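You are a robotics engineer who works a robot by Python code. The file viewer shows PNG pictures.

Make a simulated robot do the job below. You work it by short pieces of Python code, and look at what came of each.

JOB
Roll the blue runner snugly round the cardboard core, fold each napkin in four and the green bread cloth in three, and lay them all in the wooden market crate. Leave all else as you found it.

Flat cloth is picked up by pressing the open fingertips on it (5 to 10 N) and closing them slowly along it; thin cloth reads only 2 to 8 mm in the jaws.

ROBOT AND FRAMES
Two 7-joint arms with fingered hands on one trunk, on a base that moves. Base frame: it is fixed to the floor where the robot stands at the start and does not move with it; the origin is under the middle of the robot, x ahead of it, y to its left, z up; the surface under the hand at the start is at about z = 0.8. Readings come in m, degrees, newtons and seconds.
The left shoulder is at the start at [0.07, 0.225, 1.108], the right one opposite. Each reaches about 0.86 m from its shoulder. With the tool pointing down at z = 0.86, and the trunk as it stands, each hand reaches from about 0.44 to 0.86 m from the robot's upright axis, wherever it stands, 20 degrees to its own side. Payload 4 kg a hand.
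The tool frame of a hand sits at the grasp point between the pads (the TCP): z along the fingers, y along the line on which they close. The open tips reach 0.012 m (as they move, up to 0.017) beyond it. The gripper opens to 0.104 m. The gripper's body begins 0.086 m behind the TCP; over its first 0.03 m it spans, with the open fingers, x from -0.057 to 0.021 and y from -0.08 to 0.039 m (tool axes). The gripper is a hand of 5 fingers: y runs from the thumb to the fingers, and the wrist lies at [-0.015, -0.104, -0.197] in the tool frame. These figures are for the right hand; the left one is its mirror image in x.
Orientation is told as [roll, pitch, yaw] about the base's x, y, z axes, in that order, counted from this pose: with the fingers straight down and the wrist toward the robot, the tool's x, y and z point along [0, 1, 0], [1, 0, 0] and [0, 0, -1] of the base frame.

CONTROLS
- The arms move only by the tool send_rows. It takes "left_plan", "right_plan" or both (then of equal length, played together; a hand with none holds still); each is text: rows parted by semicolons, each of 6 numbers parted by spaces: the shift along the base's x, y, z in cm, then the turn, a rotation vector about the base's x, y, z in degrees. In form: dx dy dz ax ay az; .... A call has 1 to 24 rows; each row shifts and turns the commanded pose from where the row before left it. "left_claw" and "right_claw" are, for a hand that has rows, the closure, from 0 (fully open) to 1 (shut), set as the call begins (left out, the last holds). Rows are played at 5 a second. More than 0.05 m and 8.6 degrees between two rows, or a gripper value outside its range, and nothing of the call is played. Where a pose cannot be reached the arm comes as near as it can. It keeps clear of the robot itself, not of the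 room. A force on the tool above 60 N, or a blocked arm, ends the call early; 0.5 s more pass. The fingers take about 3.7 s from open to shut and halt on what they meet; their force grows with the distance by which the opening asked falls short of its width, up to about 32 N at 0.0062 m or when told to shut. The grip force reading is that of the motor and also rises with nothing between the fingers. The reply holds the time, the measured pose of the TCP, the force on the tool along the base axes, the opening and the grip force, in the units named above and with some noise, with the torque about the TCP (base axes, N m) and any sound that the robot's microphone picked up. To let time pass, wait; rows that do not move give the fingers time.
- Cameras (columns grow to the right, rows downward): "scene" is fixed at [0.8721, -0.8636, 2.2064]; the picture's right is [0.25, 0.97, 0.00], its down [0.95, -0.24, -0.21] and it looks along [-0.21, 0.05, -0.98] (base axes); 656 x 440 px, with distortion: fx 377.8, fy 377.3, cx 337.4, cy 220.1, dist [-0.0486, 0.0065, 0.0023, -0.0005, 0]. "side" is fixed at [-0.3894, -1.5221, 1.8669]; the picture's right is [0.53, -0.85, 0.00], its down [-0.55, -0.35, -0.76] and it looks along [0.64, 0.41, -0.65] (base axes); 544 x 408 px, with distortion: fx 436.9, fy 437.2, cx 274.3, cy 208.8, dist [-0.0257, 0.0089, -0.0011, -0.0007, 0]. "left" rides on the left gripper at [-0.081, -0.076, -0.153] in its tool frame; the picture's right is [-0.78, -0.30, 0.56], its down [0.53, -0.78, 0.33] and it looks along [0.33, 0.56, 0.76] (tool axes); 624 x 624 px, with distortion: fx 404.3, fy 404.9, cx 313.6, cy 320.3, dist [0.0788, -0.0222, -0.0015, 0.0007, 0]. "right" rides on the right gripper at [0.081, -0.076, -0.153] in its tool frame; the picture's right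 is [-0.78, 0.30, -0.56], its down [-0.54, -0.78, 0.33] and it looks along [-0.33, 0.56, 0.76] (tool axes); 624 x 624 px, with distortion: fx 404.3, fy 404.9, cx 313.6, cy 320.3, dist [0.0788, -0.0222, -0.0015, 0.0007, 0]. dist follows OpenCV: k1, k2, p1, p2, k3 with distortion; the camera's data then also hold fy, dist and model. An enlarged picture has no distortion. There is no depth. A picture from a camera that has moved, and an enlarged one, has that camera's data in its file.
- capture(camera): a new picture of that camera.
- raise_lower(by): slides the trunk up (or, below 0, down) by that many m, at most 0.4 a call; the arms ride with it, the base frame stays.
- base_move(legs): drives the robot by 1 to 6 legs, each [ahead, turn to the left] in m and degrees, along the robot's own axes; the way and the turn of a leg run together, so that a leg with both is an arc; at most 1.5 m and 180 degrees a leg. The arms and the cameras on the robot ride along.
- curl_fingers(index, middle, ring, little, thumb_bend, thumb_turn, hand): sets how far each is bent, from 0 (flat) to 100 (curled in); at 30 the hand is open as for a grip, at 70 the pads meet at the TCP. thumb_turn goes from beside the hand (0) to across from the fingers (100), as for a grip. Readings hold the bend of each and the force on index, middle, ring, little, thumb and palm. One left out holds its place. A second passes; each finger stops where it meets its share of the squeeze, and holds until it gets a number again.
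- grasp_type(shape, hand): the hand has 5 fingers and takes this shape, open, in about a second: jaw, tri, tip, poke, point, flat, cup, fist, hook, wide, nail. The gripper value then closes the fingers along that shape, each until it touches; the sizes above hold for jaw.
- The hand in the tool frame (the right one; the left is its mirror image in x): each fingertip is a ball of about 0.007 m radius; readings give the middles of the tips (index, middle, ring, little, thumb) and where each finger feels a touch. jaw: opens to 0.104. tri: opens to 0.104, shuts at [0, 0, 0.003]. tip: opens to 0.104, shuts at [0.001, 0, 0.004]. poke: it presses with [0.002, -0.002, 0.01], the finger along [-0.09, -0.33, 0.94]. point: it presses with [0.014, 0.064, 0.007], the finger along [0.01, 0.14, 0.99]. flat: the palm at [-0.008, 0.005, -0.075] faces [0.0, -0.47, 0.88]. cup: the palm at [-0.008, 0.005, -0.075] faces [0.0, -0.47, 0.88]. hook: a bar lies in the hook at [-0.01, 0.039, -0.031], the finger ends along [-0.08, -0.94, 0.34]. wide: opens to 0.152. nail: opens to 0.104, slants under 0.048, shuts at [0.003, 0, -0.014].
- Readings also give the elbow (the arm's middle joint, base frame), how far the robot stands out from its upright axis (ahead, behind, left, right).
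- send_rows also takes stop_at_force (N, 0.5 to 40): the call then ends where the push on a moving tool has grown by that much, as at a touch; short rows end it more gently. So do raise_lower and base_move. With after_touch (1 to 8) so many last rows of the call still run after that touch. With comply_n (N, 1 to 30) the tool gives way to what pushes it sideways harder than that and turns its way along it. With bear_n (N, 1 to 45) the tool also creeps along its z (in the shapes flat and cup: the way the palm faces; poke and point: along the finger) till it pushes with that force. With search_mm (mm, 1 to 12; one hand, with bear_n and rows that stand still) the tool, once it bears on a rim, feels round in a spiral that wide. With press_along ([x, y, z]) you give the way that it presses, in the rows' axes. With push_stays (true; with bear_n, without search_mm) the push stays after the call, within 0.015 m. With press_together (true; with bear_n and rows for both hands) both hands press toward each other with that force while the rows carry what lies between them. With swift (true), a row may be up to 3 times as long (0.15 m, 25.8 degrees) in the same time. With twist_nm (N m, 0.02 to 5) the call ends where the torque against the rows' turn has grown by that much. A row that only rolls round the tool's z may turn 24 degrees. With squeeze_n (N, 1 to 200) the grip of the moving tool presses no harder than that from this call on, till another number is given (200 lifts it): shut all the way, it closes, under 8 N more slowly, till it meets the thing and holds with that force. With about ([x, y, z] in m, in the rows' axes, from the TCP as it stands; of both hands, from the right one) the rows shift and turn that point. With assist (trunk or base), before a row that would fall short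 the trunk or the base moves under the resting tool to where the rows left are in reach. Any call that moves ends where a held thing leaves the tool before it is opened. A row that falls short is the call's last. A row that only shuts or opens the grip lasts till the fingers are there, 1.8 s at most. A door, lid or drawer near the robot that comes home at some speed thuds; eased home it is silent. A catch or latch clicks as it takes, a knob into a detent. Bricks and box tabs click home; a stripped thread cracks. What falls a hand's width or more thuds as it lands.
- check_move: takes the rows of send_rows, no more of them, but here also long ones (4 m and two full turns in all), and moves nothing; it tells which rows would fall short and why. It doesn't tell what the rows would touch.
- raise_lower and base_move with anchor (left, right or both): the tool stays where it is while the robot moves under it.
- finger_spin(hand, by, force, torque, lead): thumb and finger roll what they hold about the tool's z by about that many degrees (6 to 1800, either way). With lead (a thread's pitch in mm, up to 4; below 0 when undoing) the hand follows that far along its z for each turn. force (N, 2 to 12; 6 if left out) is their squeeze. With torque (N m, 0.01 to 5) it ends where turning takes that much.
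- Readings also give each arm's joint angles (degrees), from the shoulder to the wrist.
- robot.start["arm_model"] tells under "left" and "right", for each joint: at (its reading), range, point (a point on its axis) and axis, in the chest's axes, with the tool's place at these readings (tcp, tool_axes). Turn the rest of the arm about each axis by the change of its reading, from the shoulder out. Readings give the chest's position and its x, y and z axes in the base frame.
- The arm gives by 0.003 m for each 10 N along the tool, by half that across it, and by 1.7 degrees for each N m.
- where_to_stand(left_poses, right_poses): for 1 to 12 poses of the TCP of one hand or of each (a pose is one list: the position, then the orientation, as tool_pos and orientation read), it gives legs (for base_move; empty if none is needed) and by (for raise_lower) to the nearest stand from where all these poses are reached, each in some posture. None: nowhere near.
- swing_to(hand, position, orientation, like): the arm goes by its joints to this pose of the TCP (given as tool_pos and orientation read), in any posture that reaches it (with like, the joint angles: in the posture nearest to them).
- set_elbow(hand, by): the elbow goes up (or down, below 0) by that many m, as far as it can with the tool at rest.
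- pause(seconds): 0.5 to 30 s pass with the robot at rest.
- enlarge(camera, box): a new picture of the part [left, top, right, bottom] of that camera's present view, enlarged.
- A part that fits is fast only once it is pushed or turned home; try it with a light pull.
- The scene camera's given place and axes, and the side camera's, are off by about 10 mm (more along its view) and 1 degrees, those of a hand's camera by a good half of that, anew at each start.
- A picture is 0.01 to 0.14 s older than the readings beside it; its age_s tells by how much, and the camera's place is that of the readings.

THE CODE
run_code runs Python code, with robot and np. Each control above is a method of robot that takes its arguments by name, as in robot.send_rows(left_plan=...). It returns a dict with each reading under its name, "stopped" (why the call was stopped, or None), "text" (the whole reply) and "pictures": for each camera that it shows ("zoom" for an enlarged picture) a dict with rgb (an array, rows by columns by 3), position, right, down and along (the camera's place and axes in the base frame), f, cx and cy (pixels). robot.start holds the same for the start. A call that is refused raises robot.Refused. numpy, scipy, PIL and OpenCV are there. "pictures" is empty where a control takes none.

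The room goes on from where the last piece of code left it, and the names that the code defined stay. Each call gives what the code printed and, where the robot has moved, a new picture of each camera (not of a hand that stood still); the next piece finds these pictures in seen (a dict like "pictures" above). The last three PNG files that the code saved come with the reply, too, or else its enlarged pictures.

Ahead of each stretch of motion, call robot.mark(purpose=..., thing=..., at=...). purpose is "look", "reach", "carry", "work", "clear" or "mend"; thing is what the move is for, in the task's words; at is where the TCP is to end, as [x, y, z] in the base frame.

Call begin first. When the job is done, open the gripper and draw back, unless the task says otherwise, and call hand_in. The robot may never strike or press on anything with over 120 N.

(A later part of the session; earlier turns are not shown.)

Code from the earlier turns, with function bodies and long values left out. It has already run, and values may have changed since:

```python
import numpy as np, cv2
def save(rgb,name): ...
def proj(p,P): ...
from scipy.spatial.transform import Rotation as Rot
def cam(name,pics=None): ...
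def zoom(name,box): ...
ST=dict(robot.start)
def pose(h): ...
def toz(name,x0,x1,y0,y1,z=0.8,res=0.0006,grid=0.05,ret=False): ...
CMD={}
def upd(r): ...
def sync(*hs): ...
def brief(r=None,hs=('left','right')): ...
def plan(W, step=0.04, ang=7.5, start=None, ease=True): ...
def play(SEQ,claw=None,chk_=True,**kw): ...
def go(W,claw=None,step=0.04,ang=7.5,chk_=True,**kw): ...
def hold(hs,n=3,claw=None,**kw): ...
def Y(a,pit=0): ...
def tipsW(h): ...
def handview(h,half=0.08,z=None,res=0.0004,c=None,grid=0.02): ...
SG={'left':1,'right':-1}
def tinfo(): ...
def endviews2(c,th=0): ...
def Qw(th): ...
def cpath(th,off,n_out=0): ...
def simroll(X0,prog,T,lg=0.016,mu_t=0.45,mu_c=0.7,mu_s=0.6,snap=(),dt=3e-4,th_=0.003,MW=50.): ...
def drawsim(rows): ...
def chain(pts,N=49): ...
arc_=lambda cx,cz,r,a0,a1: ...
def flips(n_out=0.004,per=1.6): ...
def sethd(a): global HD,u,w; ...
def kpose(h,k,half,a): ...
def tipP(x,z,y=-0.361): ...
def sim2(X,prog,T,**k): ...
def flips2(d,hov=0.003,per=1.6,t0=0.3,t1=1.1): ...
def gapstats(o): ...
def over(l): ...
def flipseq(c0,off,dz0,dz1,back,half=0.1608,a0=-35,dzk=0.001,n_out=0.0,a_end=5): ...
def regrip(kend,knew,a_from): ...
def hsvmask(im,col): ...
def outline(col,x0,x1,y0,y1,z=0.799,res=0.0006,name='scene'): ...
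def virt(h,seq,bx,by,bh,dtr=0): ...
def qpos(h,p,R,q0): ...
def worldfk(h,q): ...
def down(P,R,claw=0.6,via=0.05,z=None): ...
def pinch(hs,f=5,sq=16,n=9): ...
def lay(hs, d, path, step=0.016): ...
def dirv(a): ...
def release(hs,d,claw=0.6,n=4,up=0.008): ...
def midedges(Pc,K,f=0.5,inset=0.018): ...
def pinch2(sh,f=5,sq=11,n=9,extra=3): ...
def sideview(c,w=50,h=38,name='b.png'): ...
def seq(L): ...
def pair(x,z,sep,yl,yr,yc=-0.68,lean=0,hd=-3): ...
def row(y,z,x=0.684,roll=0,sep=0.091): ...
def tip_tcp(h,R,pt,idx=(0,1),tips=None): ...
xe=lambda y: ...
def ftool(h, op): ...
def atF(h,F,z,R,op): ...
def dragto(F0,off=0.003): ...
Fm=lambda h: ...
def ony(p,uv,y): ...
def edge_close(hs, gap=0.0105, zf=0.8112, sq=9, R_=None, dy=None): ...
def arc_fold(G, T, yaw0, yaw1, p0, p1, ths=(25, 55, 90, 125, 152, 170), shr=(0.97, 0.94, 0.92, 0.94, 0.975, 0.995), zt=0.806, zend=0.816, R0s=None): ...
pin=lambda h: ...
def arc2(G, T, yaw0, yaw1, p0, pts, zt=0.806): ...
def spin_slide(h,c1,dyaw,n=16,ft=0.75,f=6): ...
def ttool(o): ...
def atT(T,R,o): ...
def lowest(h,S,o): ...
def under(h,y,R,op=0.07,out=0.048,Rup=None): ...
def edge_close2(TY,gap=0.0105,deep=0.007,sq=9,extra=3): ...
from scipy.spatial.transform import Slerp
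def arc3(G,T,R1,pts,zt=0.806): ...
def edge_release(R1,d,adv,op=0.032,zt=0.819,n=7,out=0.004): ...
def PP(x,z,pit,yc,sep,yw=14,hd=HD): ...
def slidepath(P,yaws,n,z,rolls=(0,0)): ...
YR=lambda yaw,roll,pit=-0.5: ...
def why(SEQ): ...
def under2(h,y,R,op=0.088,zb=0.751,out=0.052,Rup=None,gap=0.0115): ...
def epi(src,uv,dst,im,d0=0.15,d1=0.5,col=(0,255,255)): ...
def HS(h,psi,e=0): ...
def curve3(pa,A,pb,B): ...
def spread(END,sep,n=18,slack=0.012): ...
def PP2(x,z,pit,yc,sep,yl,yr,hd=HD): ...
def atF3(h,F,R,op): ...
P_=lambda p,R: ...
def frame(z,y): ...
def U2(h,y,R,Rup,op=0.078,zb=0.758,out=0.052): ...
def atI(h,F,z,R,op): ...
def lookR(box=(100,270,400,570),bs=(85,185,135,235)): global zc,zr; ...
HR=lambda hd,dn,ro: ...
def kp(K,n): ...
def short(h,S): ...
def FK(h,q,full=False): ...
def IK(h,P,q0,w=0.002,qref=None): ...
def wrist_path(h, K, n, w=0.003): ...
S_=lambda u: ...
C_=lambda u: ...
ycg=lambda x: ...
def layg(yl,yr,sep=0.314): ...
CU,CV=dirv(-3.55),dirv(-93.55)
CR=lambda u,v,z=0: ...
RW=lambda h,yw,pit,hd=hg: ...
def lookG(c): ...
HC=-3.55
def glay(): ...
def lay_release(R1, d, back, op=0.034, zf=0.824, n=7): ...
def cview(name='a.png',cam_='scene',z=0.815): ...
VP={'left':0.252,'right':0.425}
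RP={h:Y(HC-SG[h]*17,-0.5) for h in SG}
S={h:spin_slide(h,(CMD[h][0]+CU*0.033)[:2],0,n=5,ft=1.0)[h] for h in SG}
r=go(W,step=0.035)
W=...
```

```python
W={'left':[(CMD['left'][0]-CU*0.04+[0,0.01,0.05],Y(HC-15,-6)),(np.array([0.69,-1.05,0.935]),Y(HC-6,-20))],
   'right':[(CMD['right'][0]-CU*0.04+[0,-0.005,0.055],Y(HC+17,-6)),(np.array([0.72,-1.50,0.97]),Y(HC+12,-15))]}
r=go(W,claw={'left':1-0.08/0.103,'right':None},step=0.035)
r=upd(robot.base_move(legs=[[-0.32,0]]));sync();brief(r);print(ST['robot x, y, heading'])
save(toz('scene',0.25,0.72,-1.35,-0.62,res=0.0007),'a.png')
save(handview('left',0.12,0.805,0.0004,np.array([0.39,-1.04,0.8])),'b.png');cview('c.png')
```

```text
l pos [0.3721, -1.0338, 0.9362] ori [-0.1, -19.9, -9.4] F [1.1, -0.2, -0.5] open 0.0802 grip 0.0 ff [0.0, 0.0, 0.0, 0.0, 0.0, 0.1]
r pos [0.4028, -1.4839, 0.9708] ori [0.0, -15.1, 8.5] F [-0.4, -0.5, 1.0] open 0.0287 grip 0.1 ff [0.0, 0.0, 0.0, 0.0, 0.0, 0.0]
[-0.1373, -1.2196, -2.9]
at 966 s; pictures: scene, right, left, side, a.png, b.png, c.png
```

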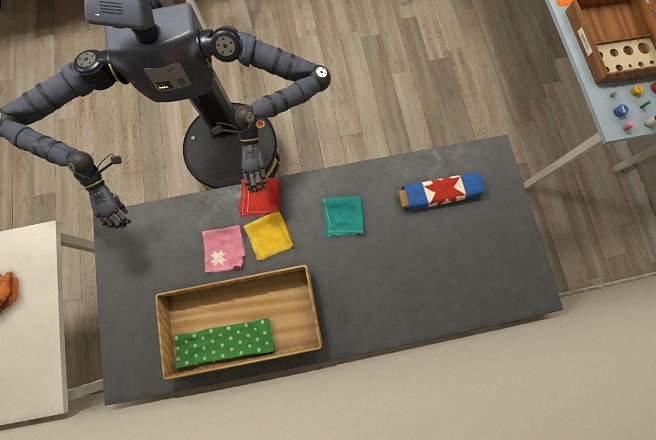

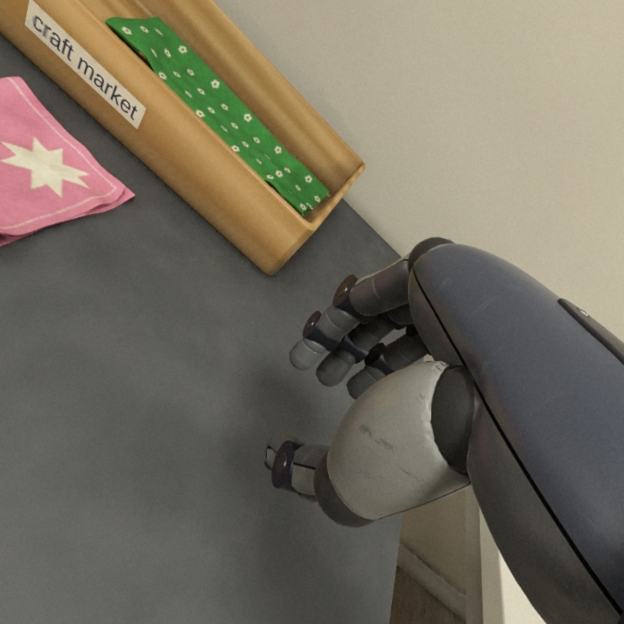

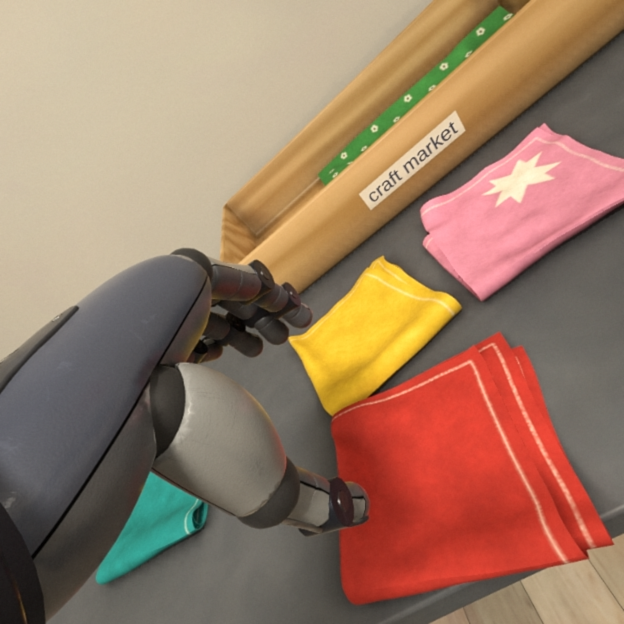

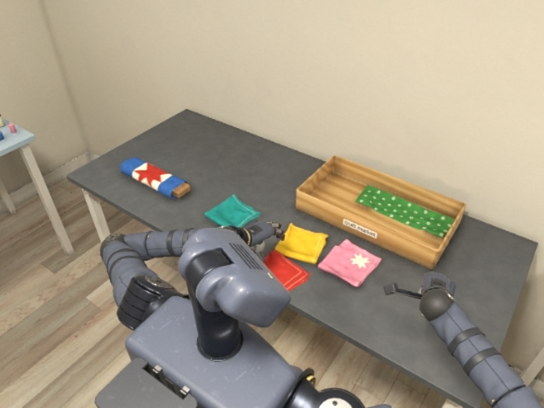

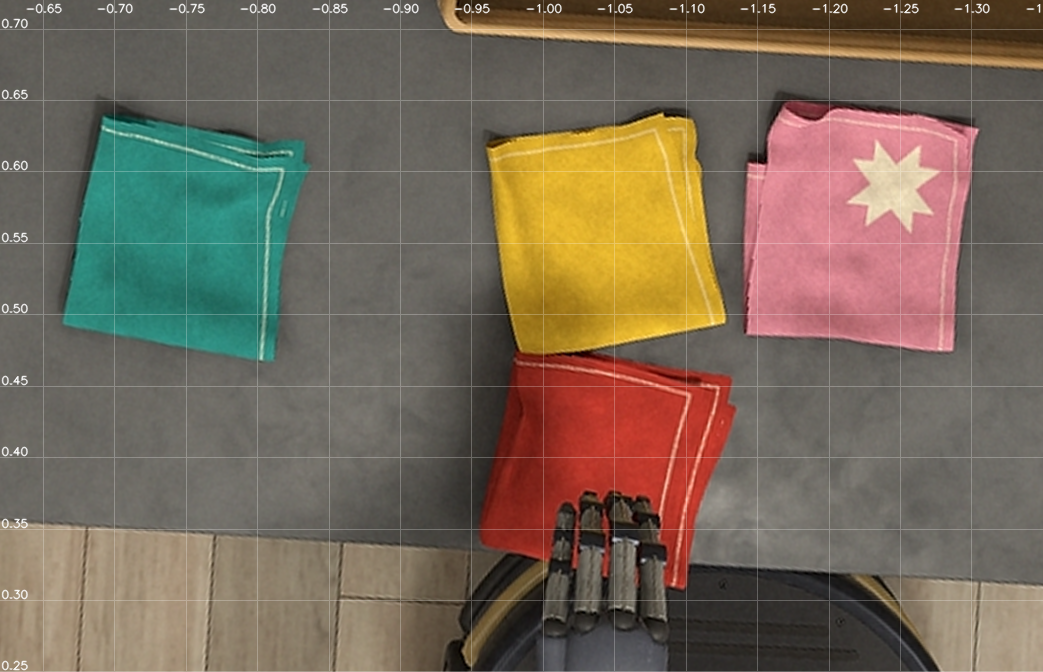

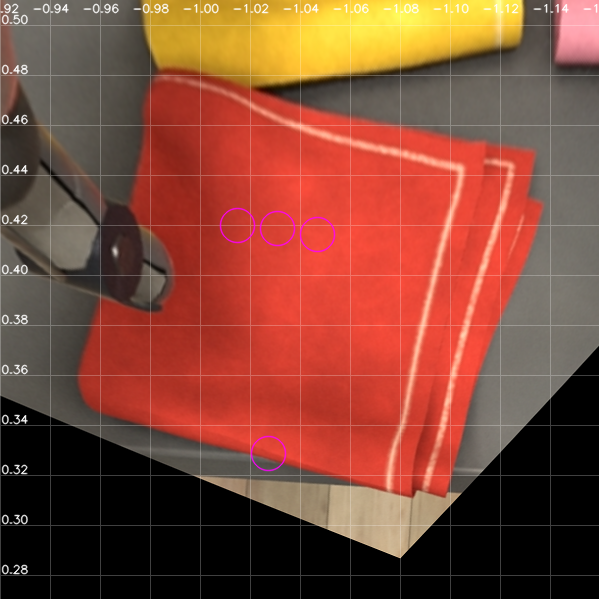

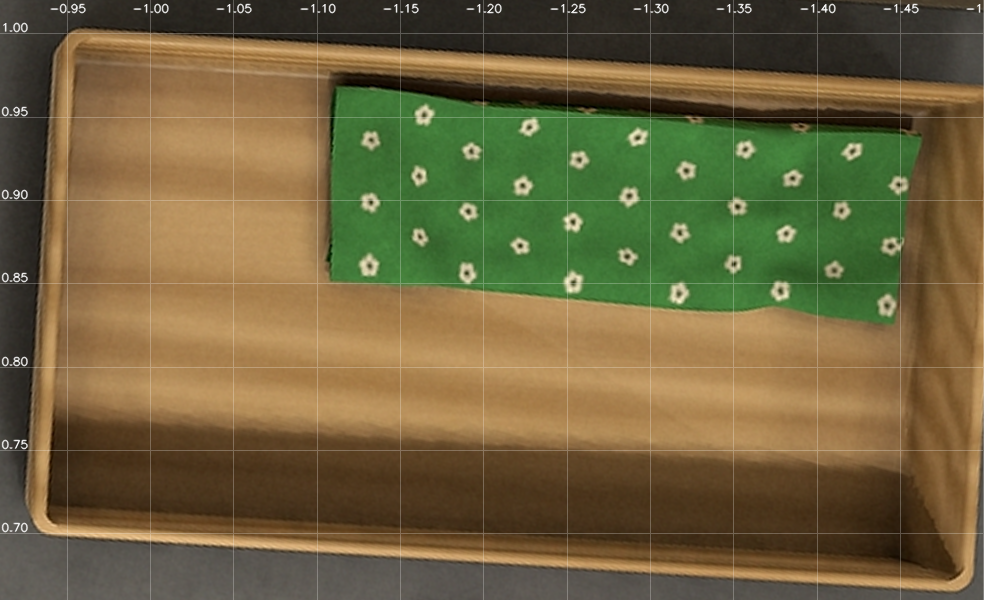

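```python
def press(h,f=5,n=3):
    for i in range(4):
        r=hold([h],n if i==0 else 2,bear_n=f);sync(h)
        if ST[h+'_ft_force'][2]>f*0.65: break
    return r
h='left';R=Y(-13,-0.5);c=np.array([0.399,-1.040,0])
robot.mark(purpose='reach',thing='red napkin',at=[0.399,-1.04,0.817])
r=go({h:[(c+[-0.003,0,0.85],Y(-12,-4)),(c+[0,0,0.8185],R)]},claw=1-0.06/0.103,step=0.022)
r=press(h);brief(r,[h])
robot.mark(purpose='work',thing='red napkin',at=[0.379,-1.03,0.815])
r=play(spin_slide(h,[0.379,-1.031],10,n=5,ft=1.0),bear_n=5,chk_=False);sync(h);brief(r,[h])
save(toz('scene',0.25,0.55,-1.2,-0.88,res=0.0005),'a.png');save(handview('left',0.12,0.805,0.0004,np.array([0.38,-1.04,0.8])),'b.png')
```

```text
l pos [0.3996, -1.0404, 0.8136] ori [0.1, -0.6, -13.0] F [0.8, 0.3, 3.3] open 0.0604 grip 0.0 ff [0.0, 0.0, 0.0, 0.2, 0.1, 0.0]
   left_mean force : [0.49, 0.38, 1.07]
   right_mean force : [-0.38, -1.05, 1.07]
   left joints allow a turn about the tool's z of : [210.0, -60.0]
l pos [0.3804, -1.0311, 0.8135] ori [0.1, -0.8, -3.0] F [0.6, 0.0, 5.6] open 0.0601 grip 0.0 ff [0.0, 0.0, 0.1, 0.0, 0.0, 0.0]
   left joints allow a turn about the tool's z of : [220.0, -110.0]
at 970 s; pictures: scene, left, side, a.png, b.png
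```

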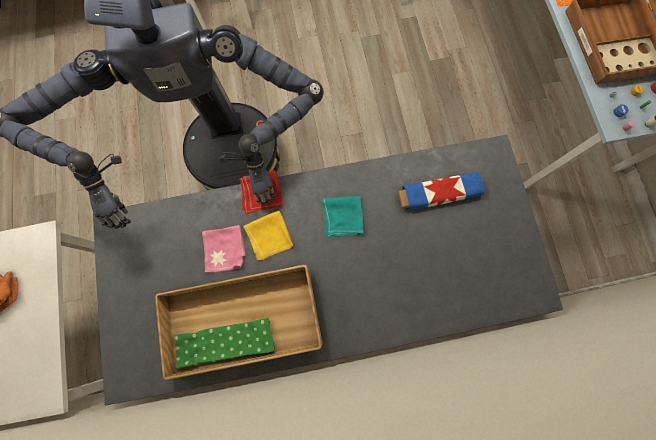

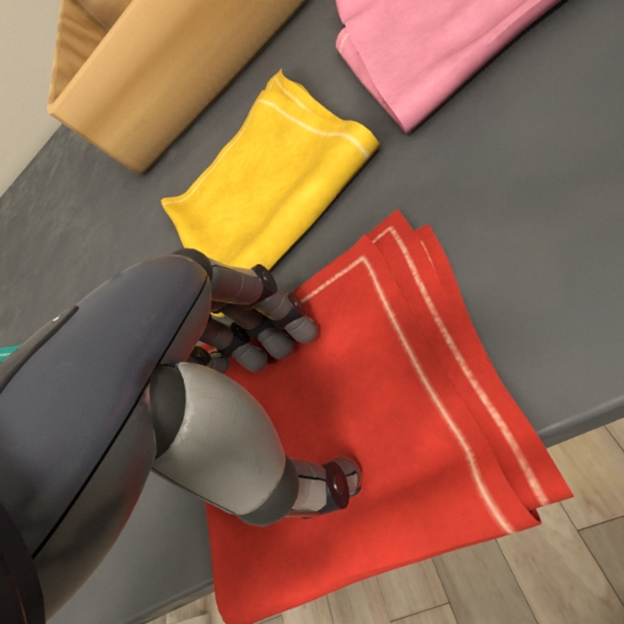

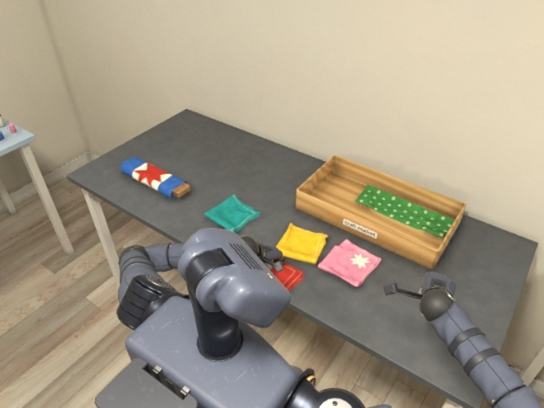

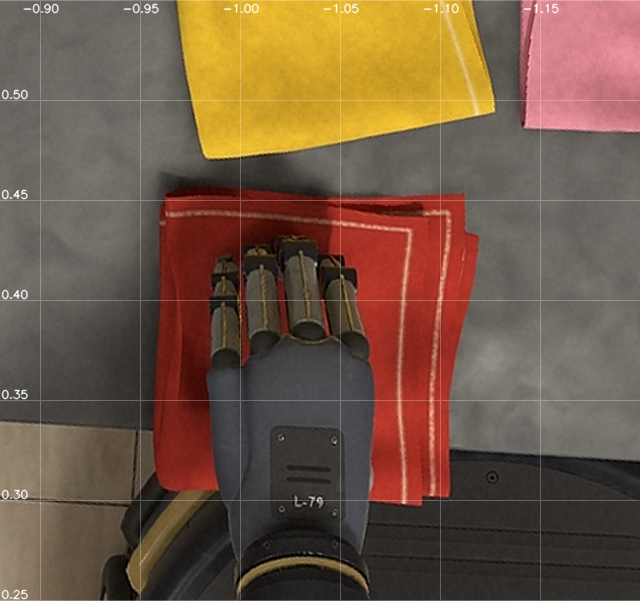

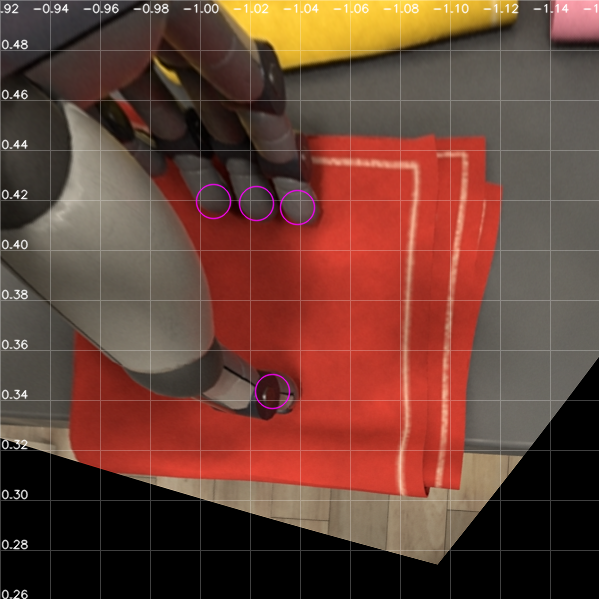

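```python
def nap_under(h,ty,yaw,pit=-54,op=0.08,zb=0.757):
    p,R=CMD[h];Rg=Y(yaw,pit);x=xe(ty)
    return [(p+[0,0,0.013],R),(p*[0.75,0.85,0]+[0.25*(x-0.01),0.15*ty,0.848],Y(yaw,-14)),atT((x-0.054,ty+SG[h]*0.004,0.818),Y(yaw,-33),op),atT((x-0.057,ty+SG[h]*0.003,0.779),Y(yaw,pit+7),op),atT((x-0.04,ty,zb),Rg,op),atT((x-0.0105,ty,zb),Rg,op)]
ty=-1.033;W={h:nap_under(h,ty,-7)};S=plan(W,step=0.024,ang=6.5);print(len(S[h]),why(S))
print([(q+Rq@ttool(0.08)).round(3).tolist() for q,Rq in S[h]])
if why(S)=='ok':
    robot.mark(purpose='reach',thing='red napkin',at=[0.325,ty,0.815])
    r=play(S,claw=1-0.08/0.103)
    im0=zoom('left',[200,260,520,580])['rgb'];save(im0,'a.png');brief(r,[h])
```

```text
12 ok
[[0.333, -1.029, 0.821], [0.328, -1.027, 0.833], [0.323, -1.026, 0.834], [0.314, -1.026, 0.831], [0.297, -1.027, 0.826], [0.281, -1.029, 0.821], [0.274, -1.029, 0.815], [0.271, -1.03, 0.798], [0.273, -1.03, 0.778], [0.286, -1.033, 0.759], [0.308, -1.033, 0.757], [0.319, -1.033, 0.757]]
l pos [0.343, -1.0357, 0.7951] ori [-0.5, -53.4, -6.6] F [1.4, -2.6, 4.0] open 0.0812 grip 0.1 ff [0.1, 0.1, 0.0, 0.0, 0.1, 0.0]
   left joints allow a turn about the tool's z of : [80.0, -150.0]
at 973 s; pictures: scene, left, side, a.png
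```

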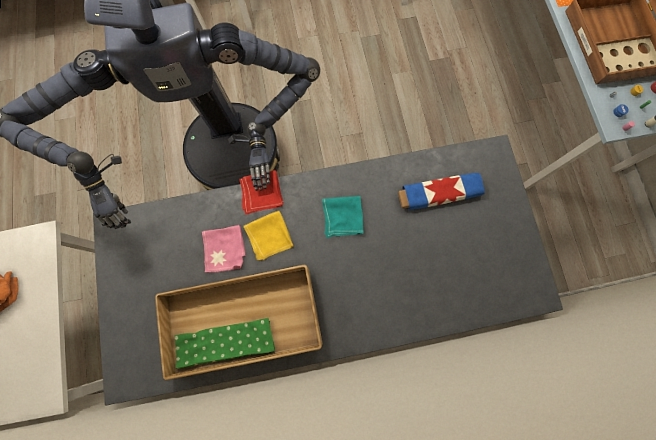

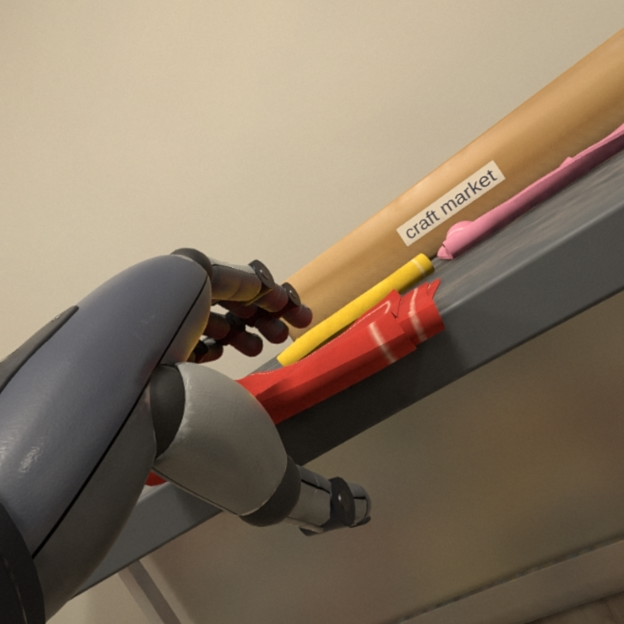

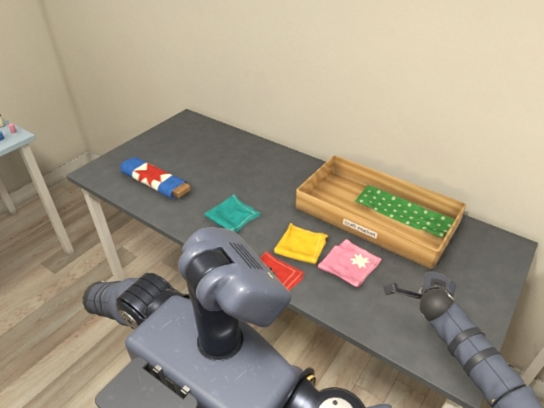

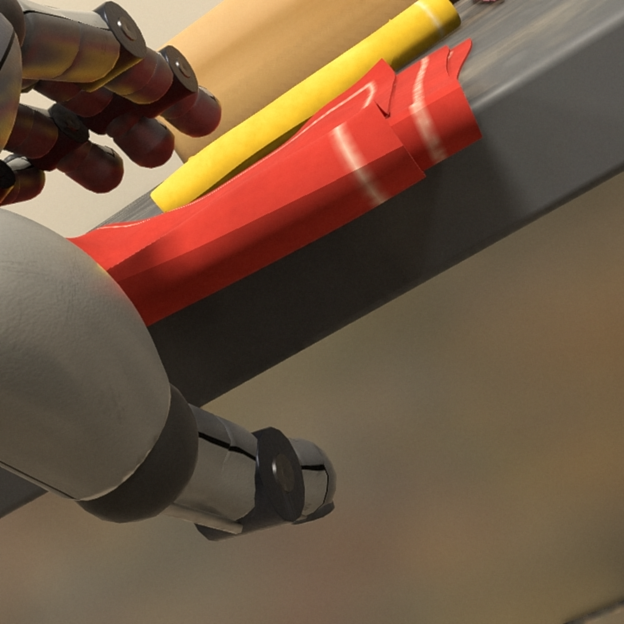

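```python
r=edge_close2({h:ty},gap=0.0100,deep=0.001,sq=10,extra=3)
def nap_lift(h,yaw,x1=0.47):
    g=pin(h);pit=ST[h+'_orientation'][1]
    return [P_(g+[-0.001,0,0.012],CMD[h][1]),P_(g+[0.012,0,0.05],Y(yaw,pit+5)),P_(g+[0.06,-0.003,0.12],Y(yaw,-28)),P_([x1,g[1]-0.008,1.045],Y(yaw,-8))]
W={h:nap_lift(h,-6)};S=plan(W,step=0.025);print(len(S[h]),why(S))
def lookN(c,w=38):
    p=cam('scene');uv=proj(p,[c])[0];a=zoom('scene',[uv[0]-w,uv[1]-w*0.8,uv[0]+w,uv[1]+w*0.8])['rgb']
    p=cam('side');uv=proj(p,[c])[0];b=zoom('side',[uv[0]-w*1.2,uv[1]-w,min(544,uv[0]+w*1.2),uv[1]+w])['rgb']
    f=lambda im:cv2.resize(im,(int(im.shape[1]*480/im.shape[0]),480),interpolation=cv2.INTER_CUBIC)
    save(np.hstack([f(a),f(b)]),'a.png')
if why(S)=='ok':
    robot.mark(purpose='carry',thing='red napkin',at=W[h][-1][0].tolist())
    r=play(S);brief(r,[h]);print(ST[h+'_fingertips']);lookN(pin(h)-[0,0,0.06])
```

```text
left open 0.0 grip 10.2 F [1.9, -1.2, 5.6] tips [[-0.0048, 0.0037, 0.0049], [0.0106, 0.0038, 0.0053], [-0.0003, -0.0095, 0.0038]] [0.0, 0.0, 0.0, 0.1, 0.0, 0.1]
13 ok
l pos [0.4708, -1.0403, 1.0466] ori [-0.1, -8.0, -6.2] F [0.0, -1.0, -1.5] open 0.0 grip 9.9 ff [0.0, 0.1, 0.0, 0.1, 0.0, 0.1]
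   left joints allow a turn about the tool's z of : [180.0, -150.0]
[[-0.005, 0.0049, 0.0053], [0.0108, 0.0032, 0.0046], [0.0267, -0.0001, 0.0008], [0.0425, 0.0011, -0.0128], [-0.0001, -0.0078, 0.0038]]
at 980 s; pictures: scene, left, side, a.png
```

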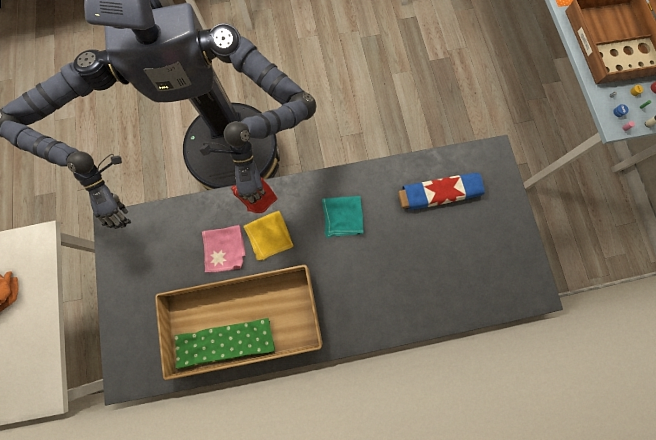

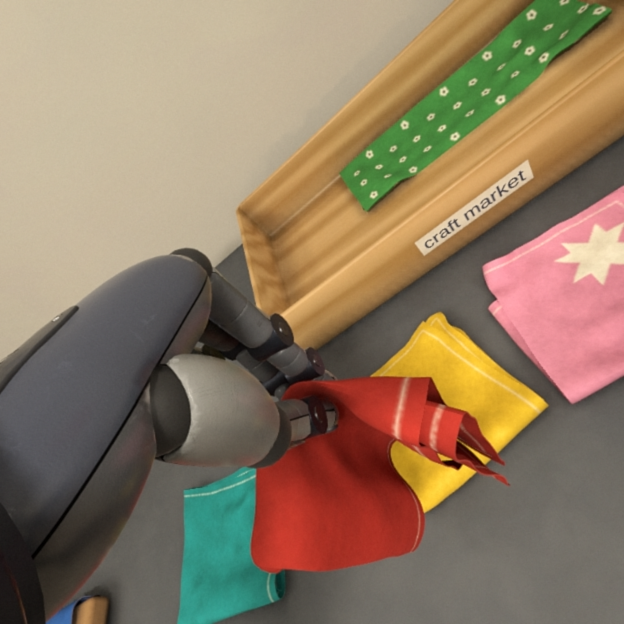

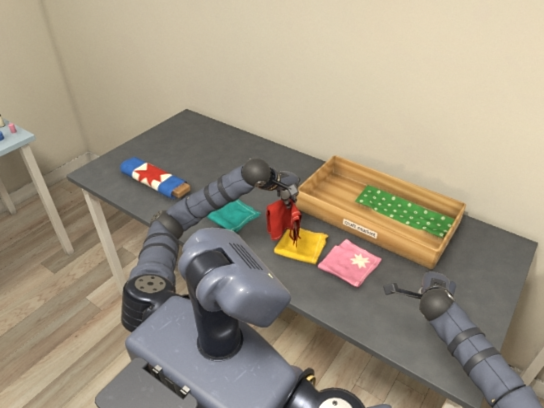

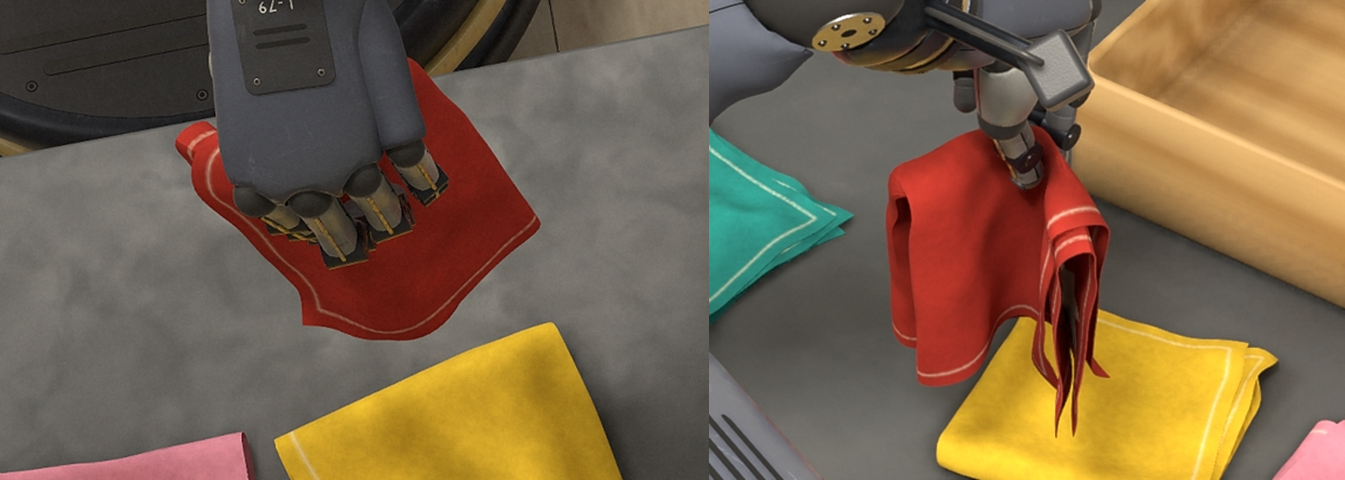

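```python
robot.mark(purpose='carry',thing='red napkin',at=CR(0.178,0.088,0.826).tolist())
r=upd(robot.base_move(legs=[[0.305,0]]));sync();brief(r,[h]);print(ST['robot x, y, heading'],pin(h))
NL=[(0.078,0.985,-4),(0.050,0.956,0),(0.045,0.940,2),(0.067,0.910,6),(0.106,0.872,10),(0.146,0.842,13),(0.178,0.826,14)]
def nap_lay(h,v,dz=0,du=0,yaw=HC): return [P_(CR(u+du,v,z+dz),Y(yaw,pit)) for u,z,pit in NL]
W={h:nap_lay(h,0.088)};S=plan(W,step=0.018,ang=4);print(len(S[h]),why(S))
lookN(pin(h)-[0,0,0.06])
```

```text
l pos [0.7838, -1.0562, 1.0447] ori [0.0, -7.4, -6.2] F [1.5, 0.0, -0.8] open 0.0 grip 10.4 ff [0.0, 0.1, 0.0, 0.0, 0.0, 0.0]
[0.1758, -1.2375, -2.7] [ 0.7823 -1.056   1.0405]
18 ok
at 982 s; pictures: scene, right, left, side, a.png
```

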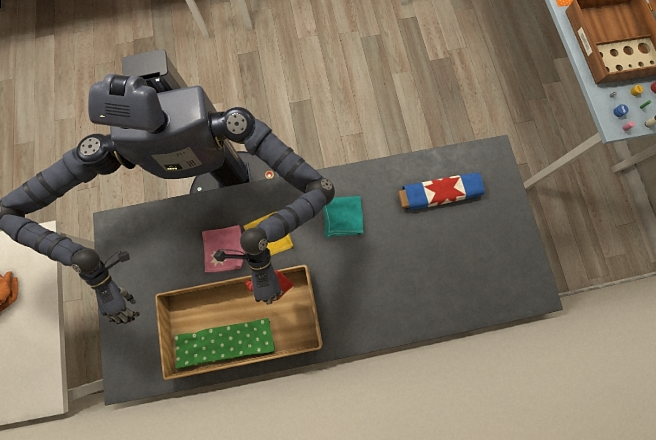

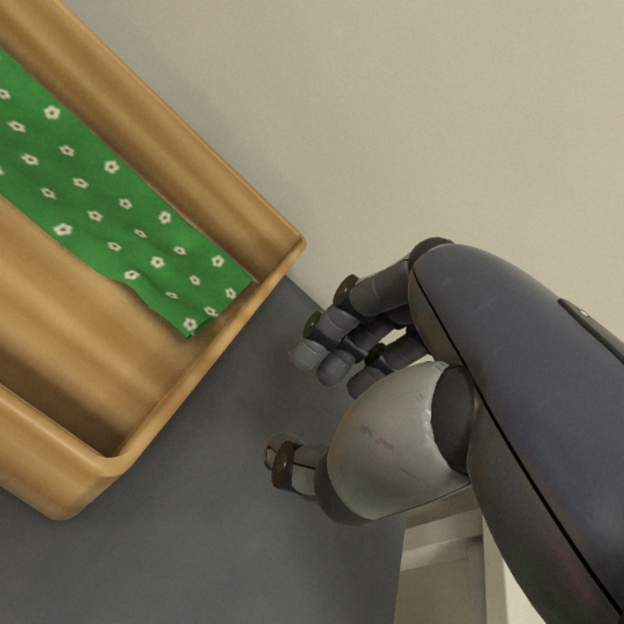

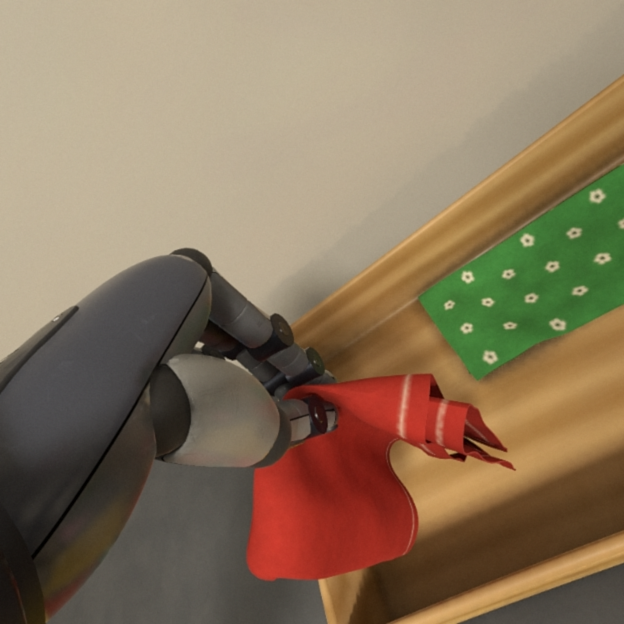

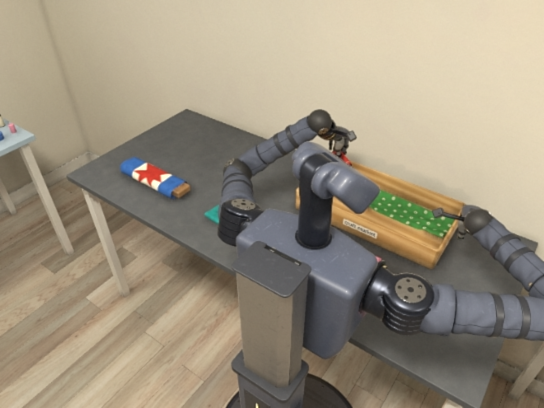

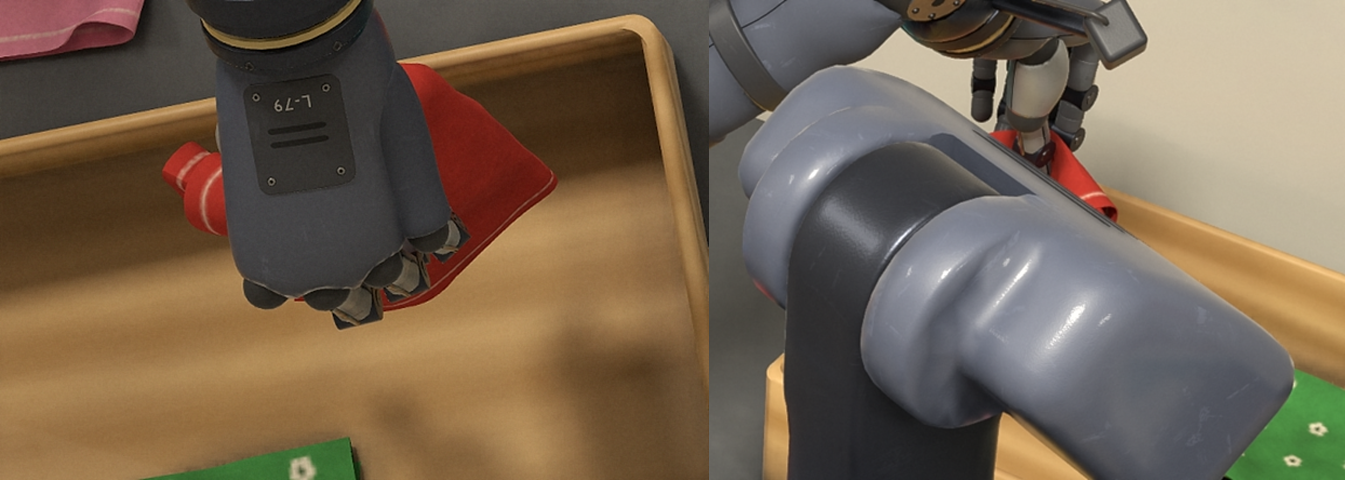

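```python
W={h:nap_lay(h,0.088,yaw=-7)};S=plan(W,step=0.018,ang=4)
r=play(S);brief(r,[h]);print(pin(h))
lookN(CR(0.12,0.088,0.82),45);save(zoom('left',[150,250,524,624])['rgb'],'b.png')
```

```text
l pos [0.8897, -1.0343, 0.8312] ori [-0.2, 14.0, -7.2] F [0.4, 0.0, 0.6] open 0.0 grip 10.0 ff [0.1, 0.0, 0.0, 0.0, 0.0, 0.0]
   left joints allow a turn about the tool's z of : [40.0, -70.0]
[ 0.8868 -1.0339  0.8278]
at 989 s; pictures: scene, left, side, a.png, b.png
```

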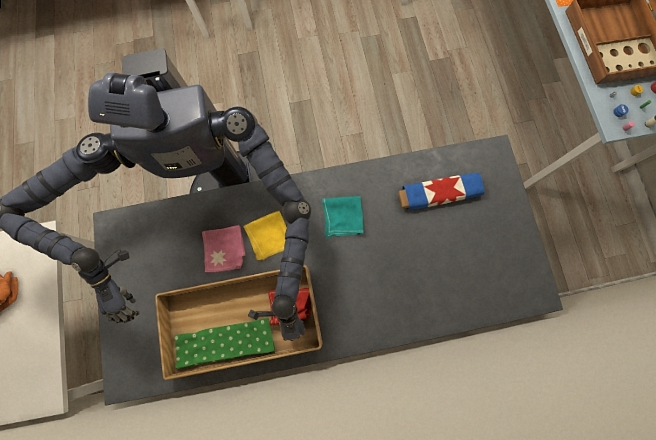

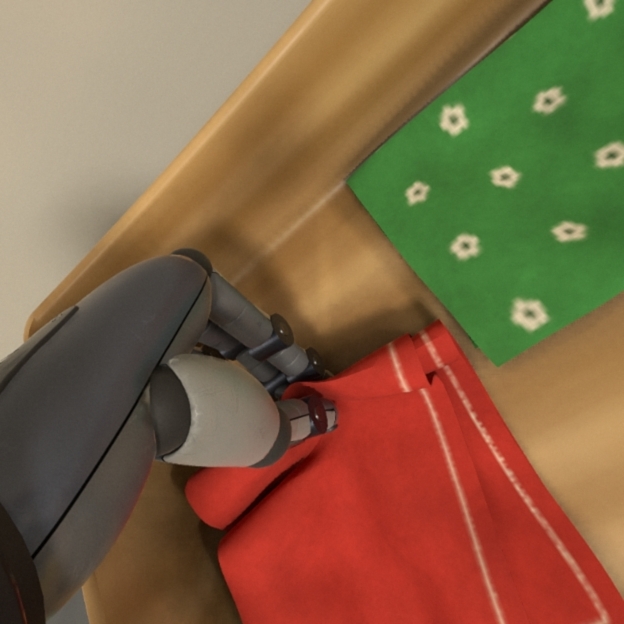

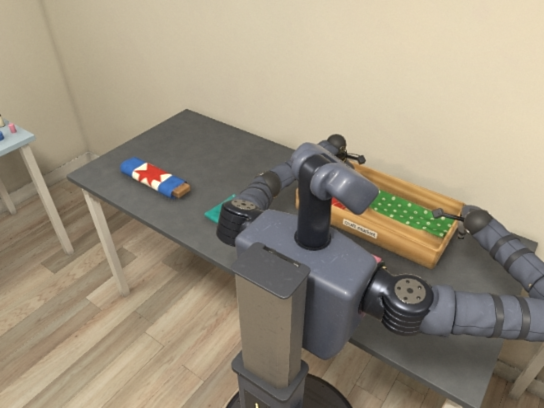

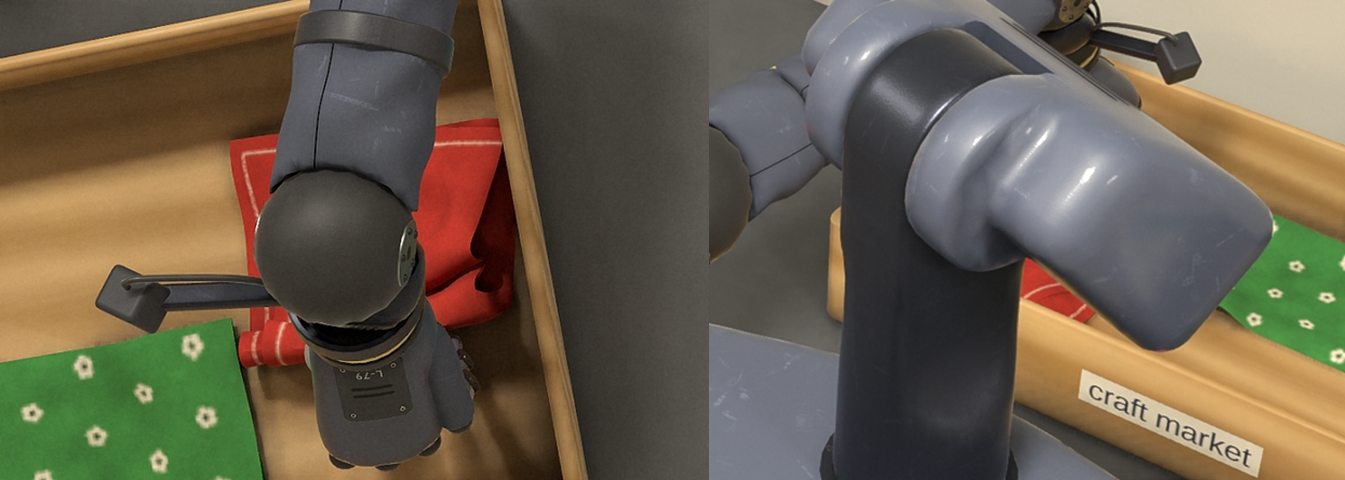

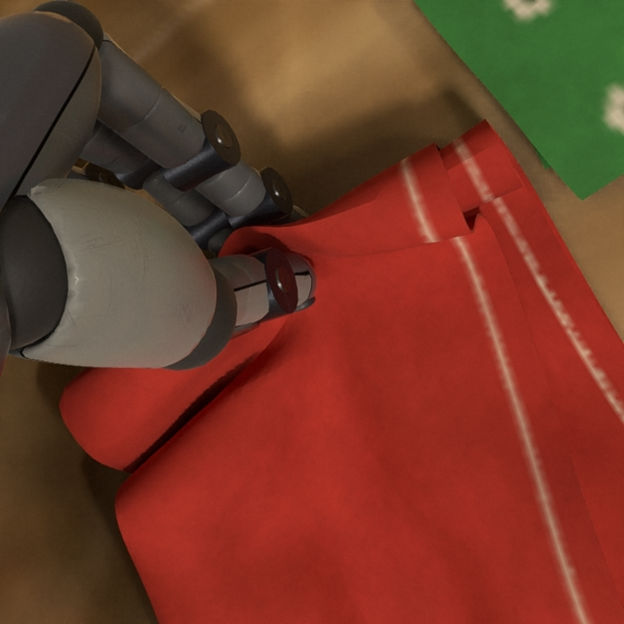

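```python
robot.mark(purpose='clear',thing='red napkin',at=CR(0.19,0.088,0.90).tolist())
r=edge_release({h:Y(-7,1)},CU,{h:0.028},op=0.024,zt=0.8245,n=7,out=0.0);brief(r,[h])
im0=zoom('left',[150,250,524,624])['rgb']
r=go({h:[(CMD[h][0]+[-0.002,0,0.03],CMD[h][1]),(CMD[h][0]+[-0.03,0,0.07],Y(-7,-3))]},step=0.025)
save(np.hstack([im0,cam('left')['rgb']]),'b.png');lookN(CR(0.12,0.088,0.82),45)
```

```text
l pos [0.9289, -1.0375, 0.8296] ori [-0.2, 0.7, -7.3] F [1.1, 0.0, 0.1] open 0.0248 grip 0.1 ff [0.1, 0.1, 0.0, 0.0, 0.1, 0.1]
   left joints allow a turn about the tool's z of : [40.0, -70.0]
at 992 s; pictures: scene, left, side, b.png, a.png
```

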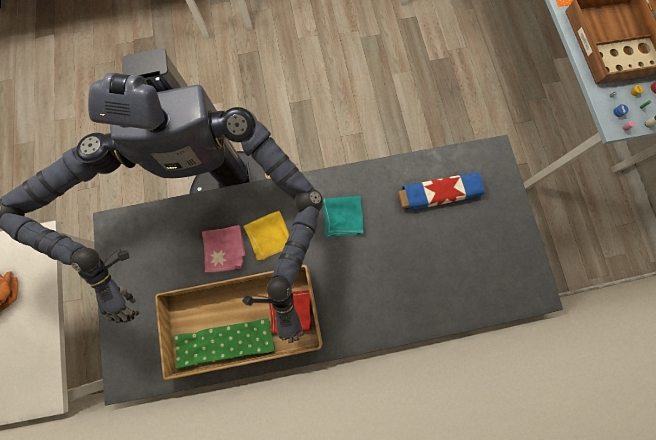

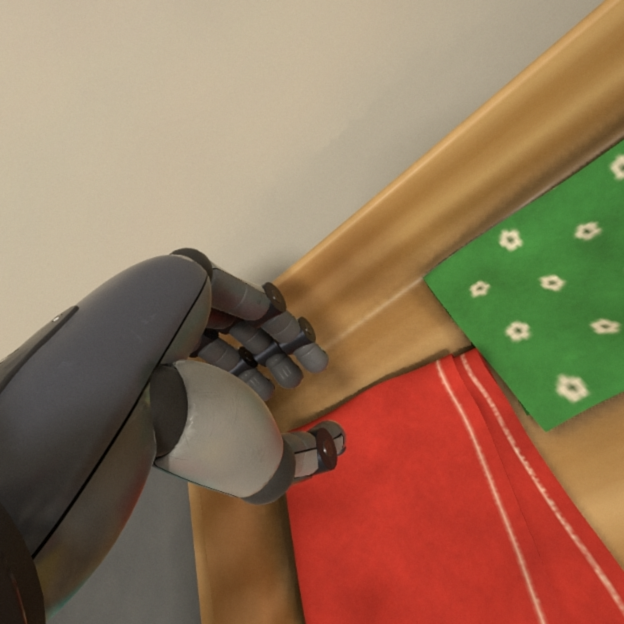

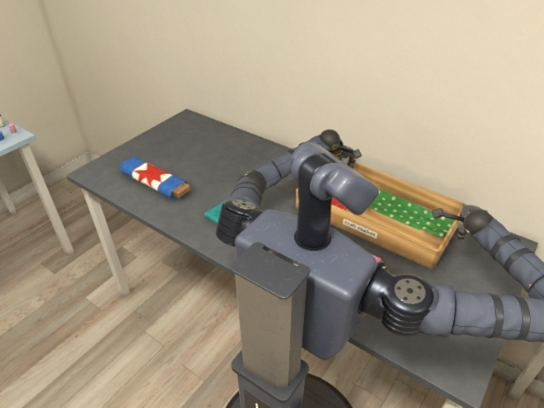

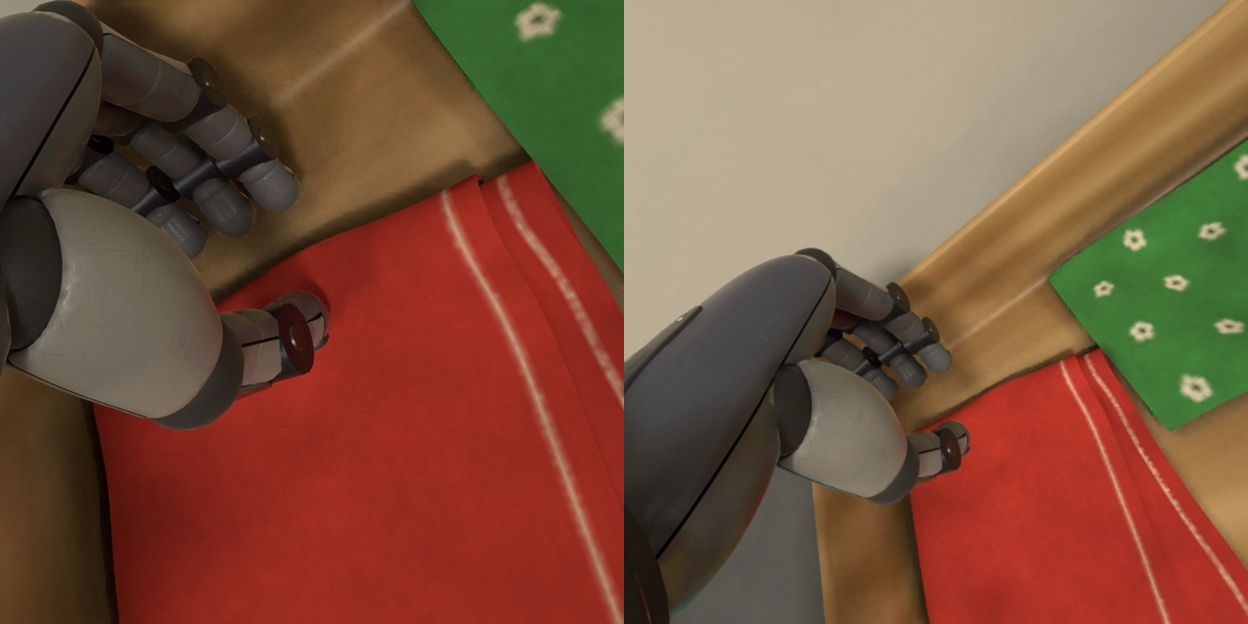

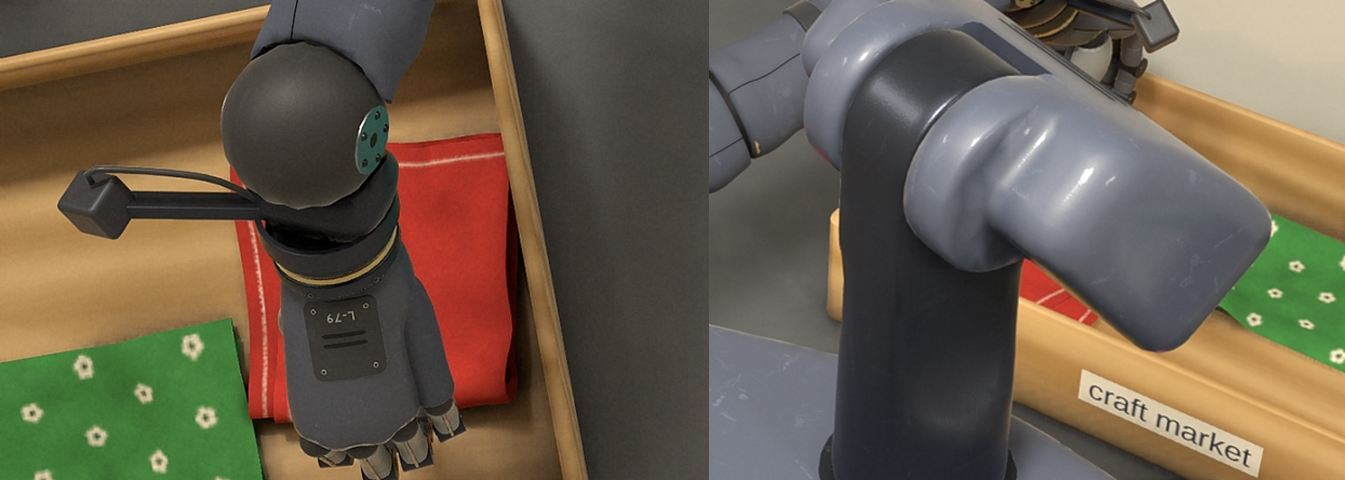

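```python
robot.mark(purpose='reach',thing='yellow napkin',at=[0.555,-1.044,0.817])
r=go({h:[(np.array([0.865,-1.058,0.925]),Y(8,-3))]},claw=1-0.06/0.103,step=0.025)
r=upd(robot.base_move(legs=[[-0.31,0]]));sync();print(ST['robot x, y, heading'],pose(h)[0])
cview('c.png')
R=Y(8.7,-0.5);c=np.array([0.555,-1.044,0])
r=go({h:[(c+[0,0,0.85],R),(c+[0,0,0.816],R)]},step=0.025)
r=press(h);brief(r,[h])
robot.mark(purpose='work',thing='yellow napkin',at=[0.378,-1.038,0.815])
r=play(spin_slide(h,[0.378,-1.038],-13,n=14,ft=1.0),bear_n=5);sync(h);brief(r,[h])
save(toz('scene',0.25,0.55,-1.2,-0.88,res=0.0005),'a.png');save(handview('left',0.12,0.805,0.0004,np.array([0.38,-1.04,0.8])),'b.png')
```

```text
[-0.1277, -1.2193, -2.9] [ 0.5576 -1.0451  0.9275]
l pos [0.5555, -1.044, 0.8139] ori [-0.1, -0.7, 8.7] F [0.6, 0.7, 3.9] open 0.0601 grip 0.0 ff [0.1, 0.0, 0.0, 0.1, 0.1, 0.1]
   left_mean force : [0.45, 0.35, 2.69]
   right_mean force : [-0.58, -0.56, -0.87]
   left joints allow a turn about the tool's z of : [100.0, -90.0]
l pos [0.3793, -1.039, 0.8136] ori [0.1, -0.8, -4.2] F [1.6, 0.3, 5.1] open 0.0363 grip 1.0 ff [0.0, 0.0, 0.1, 0.1, 0.0, 0.0]
   left joints allow a turn about the tool's z of : [220.0, -110.0]
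at 1002 s; pictures: scene, right, left, side, c.png, a.png, b.png
```

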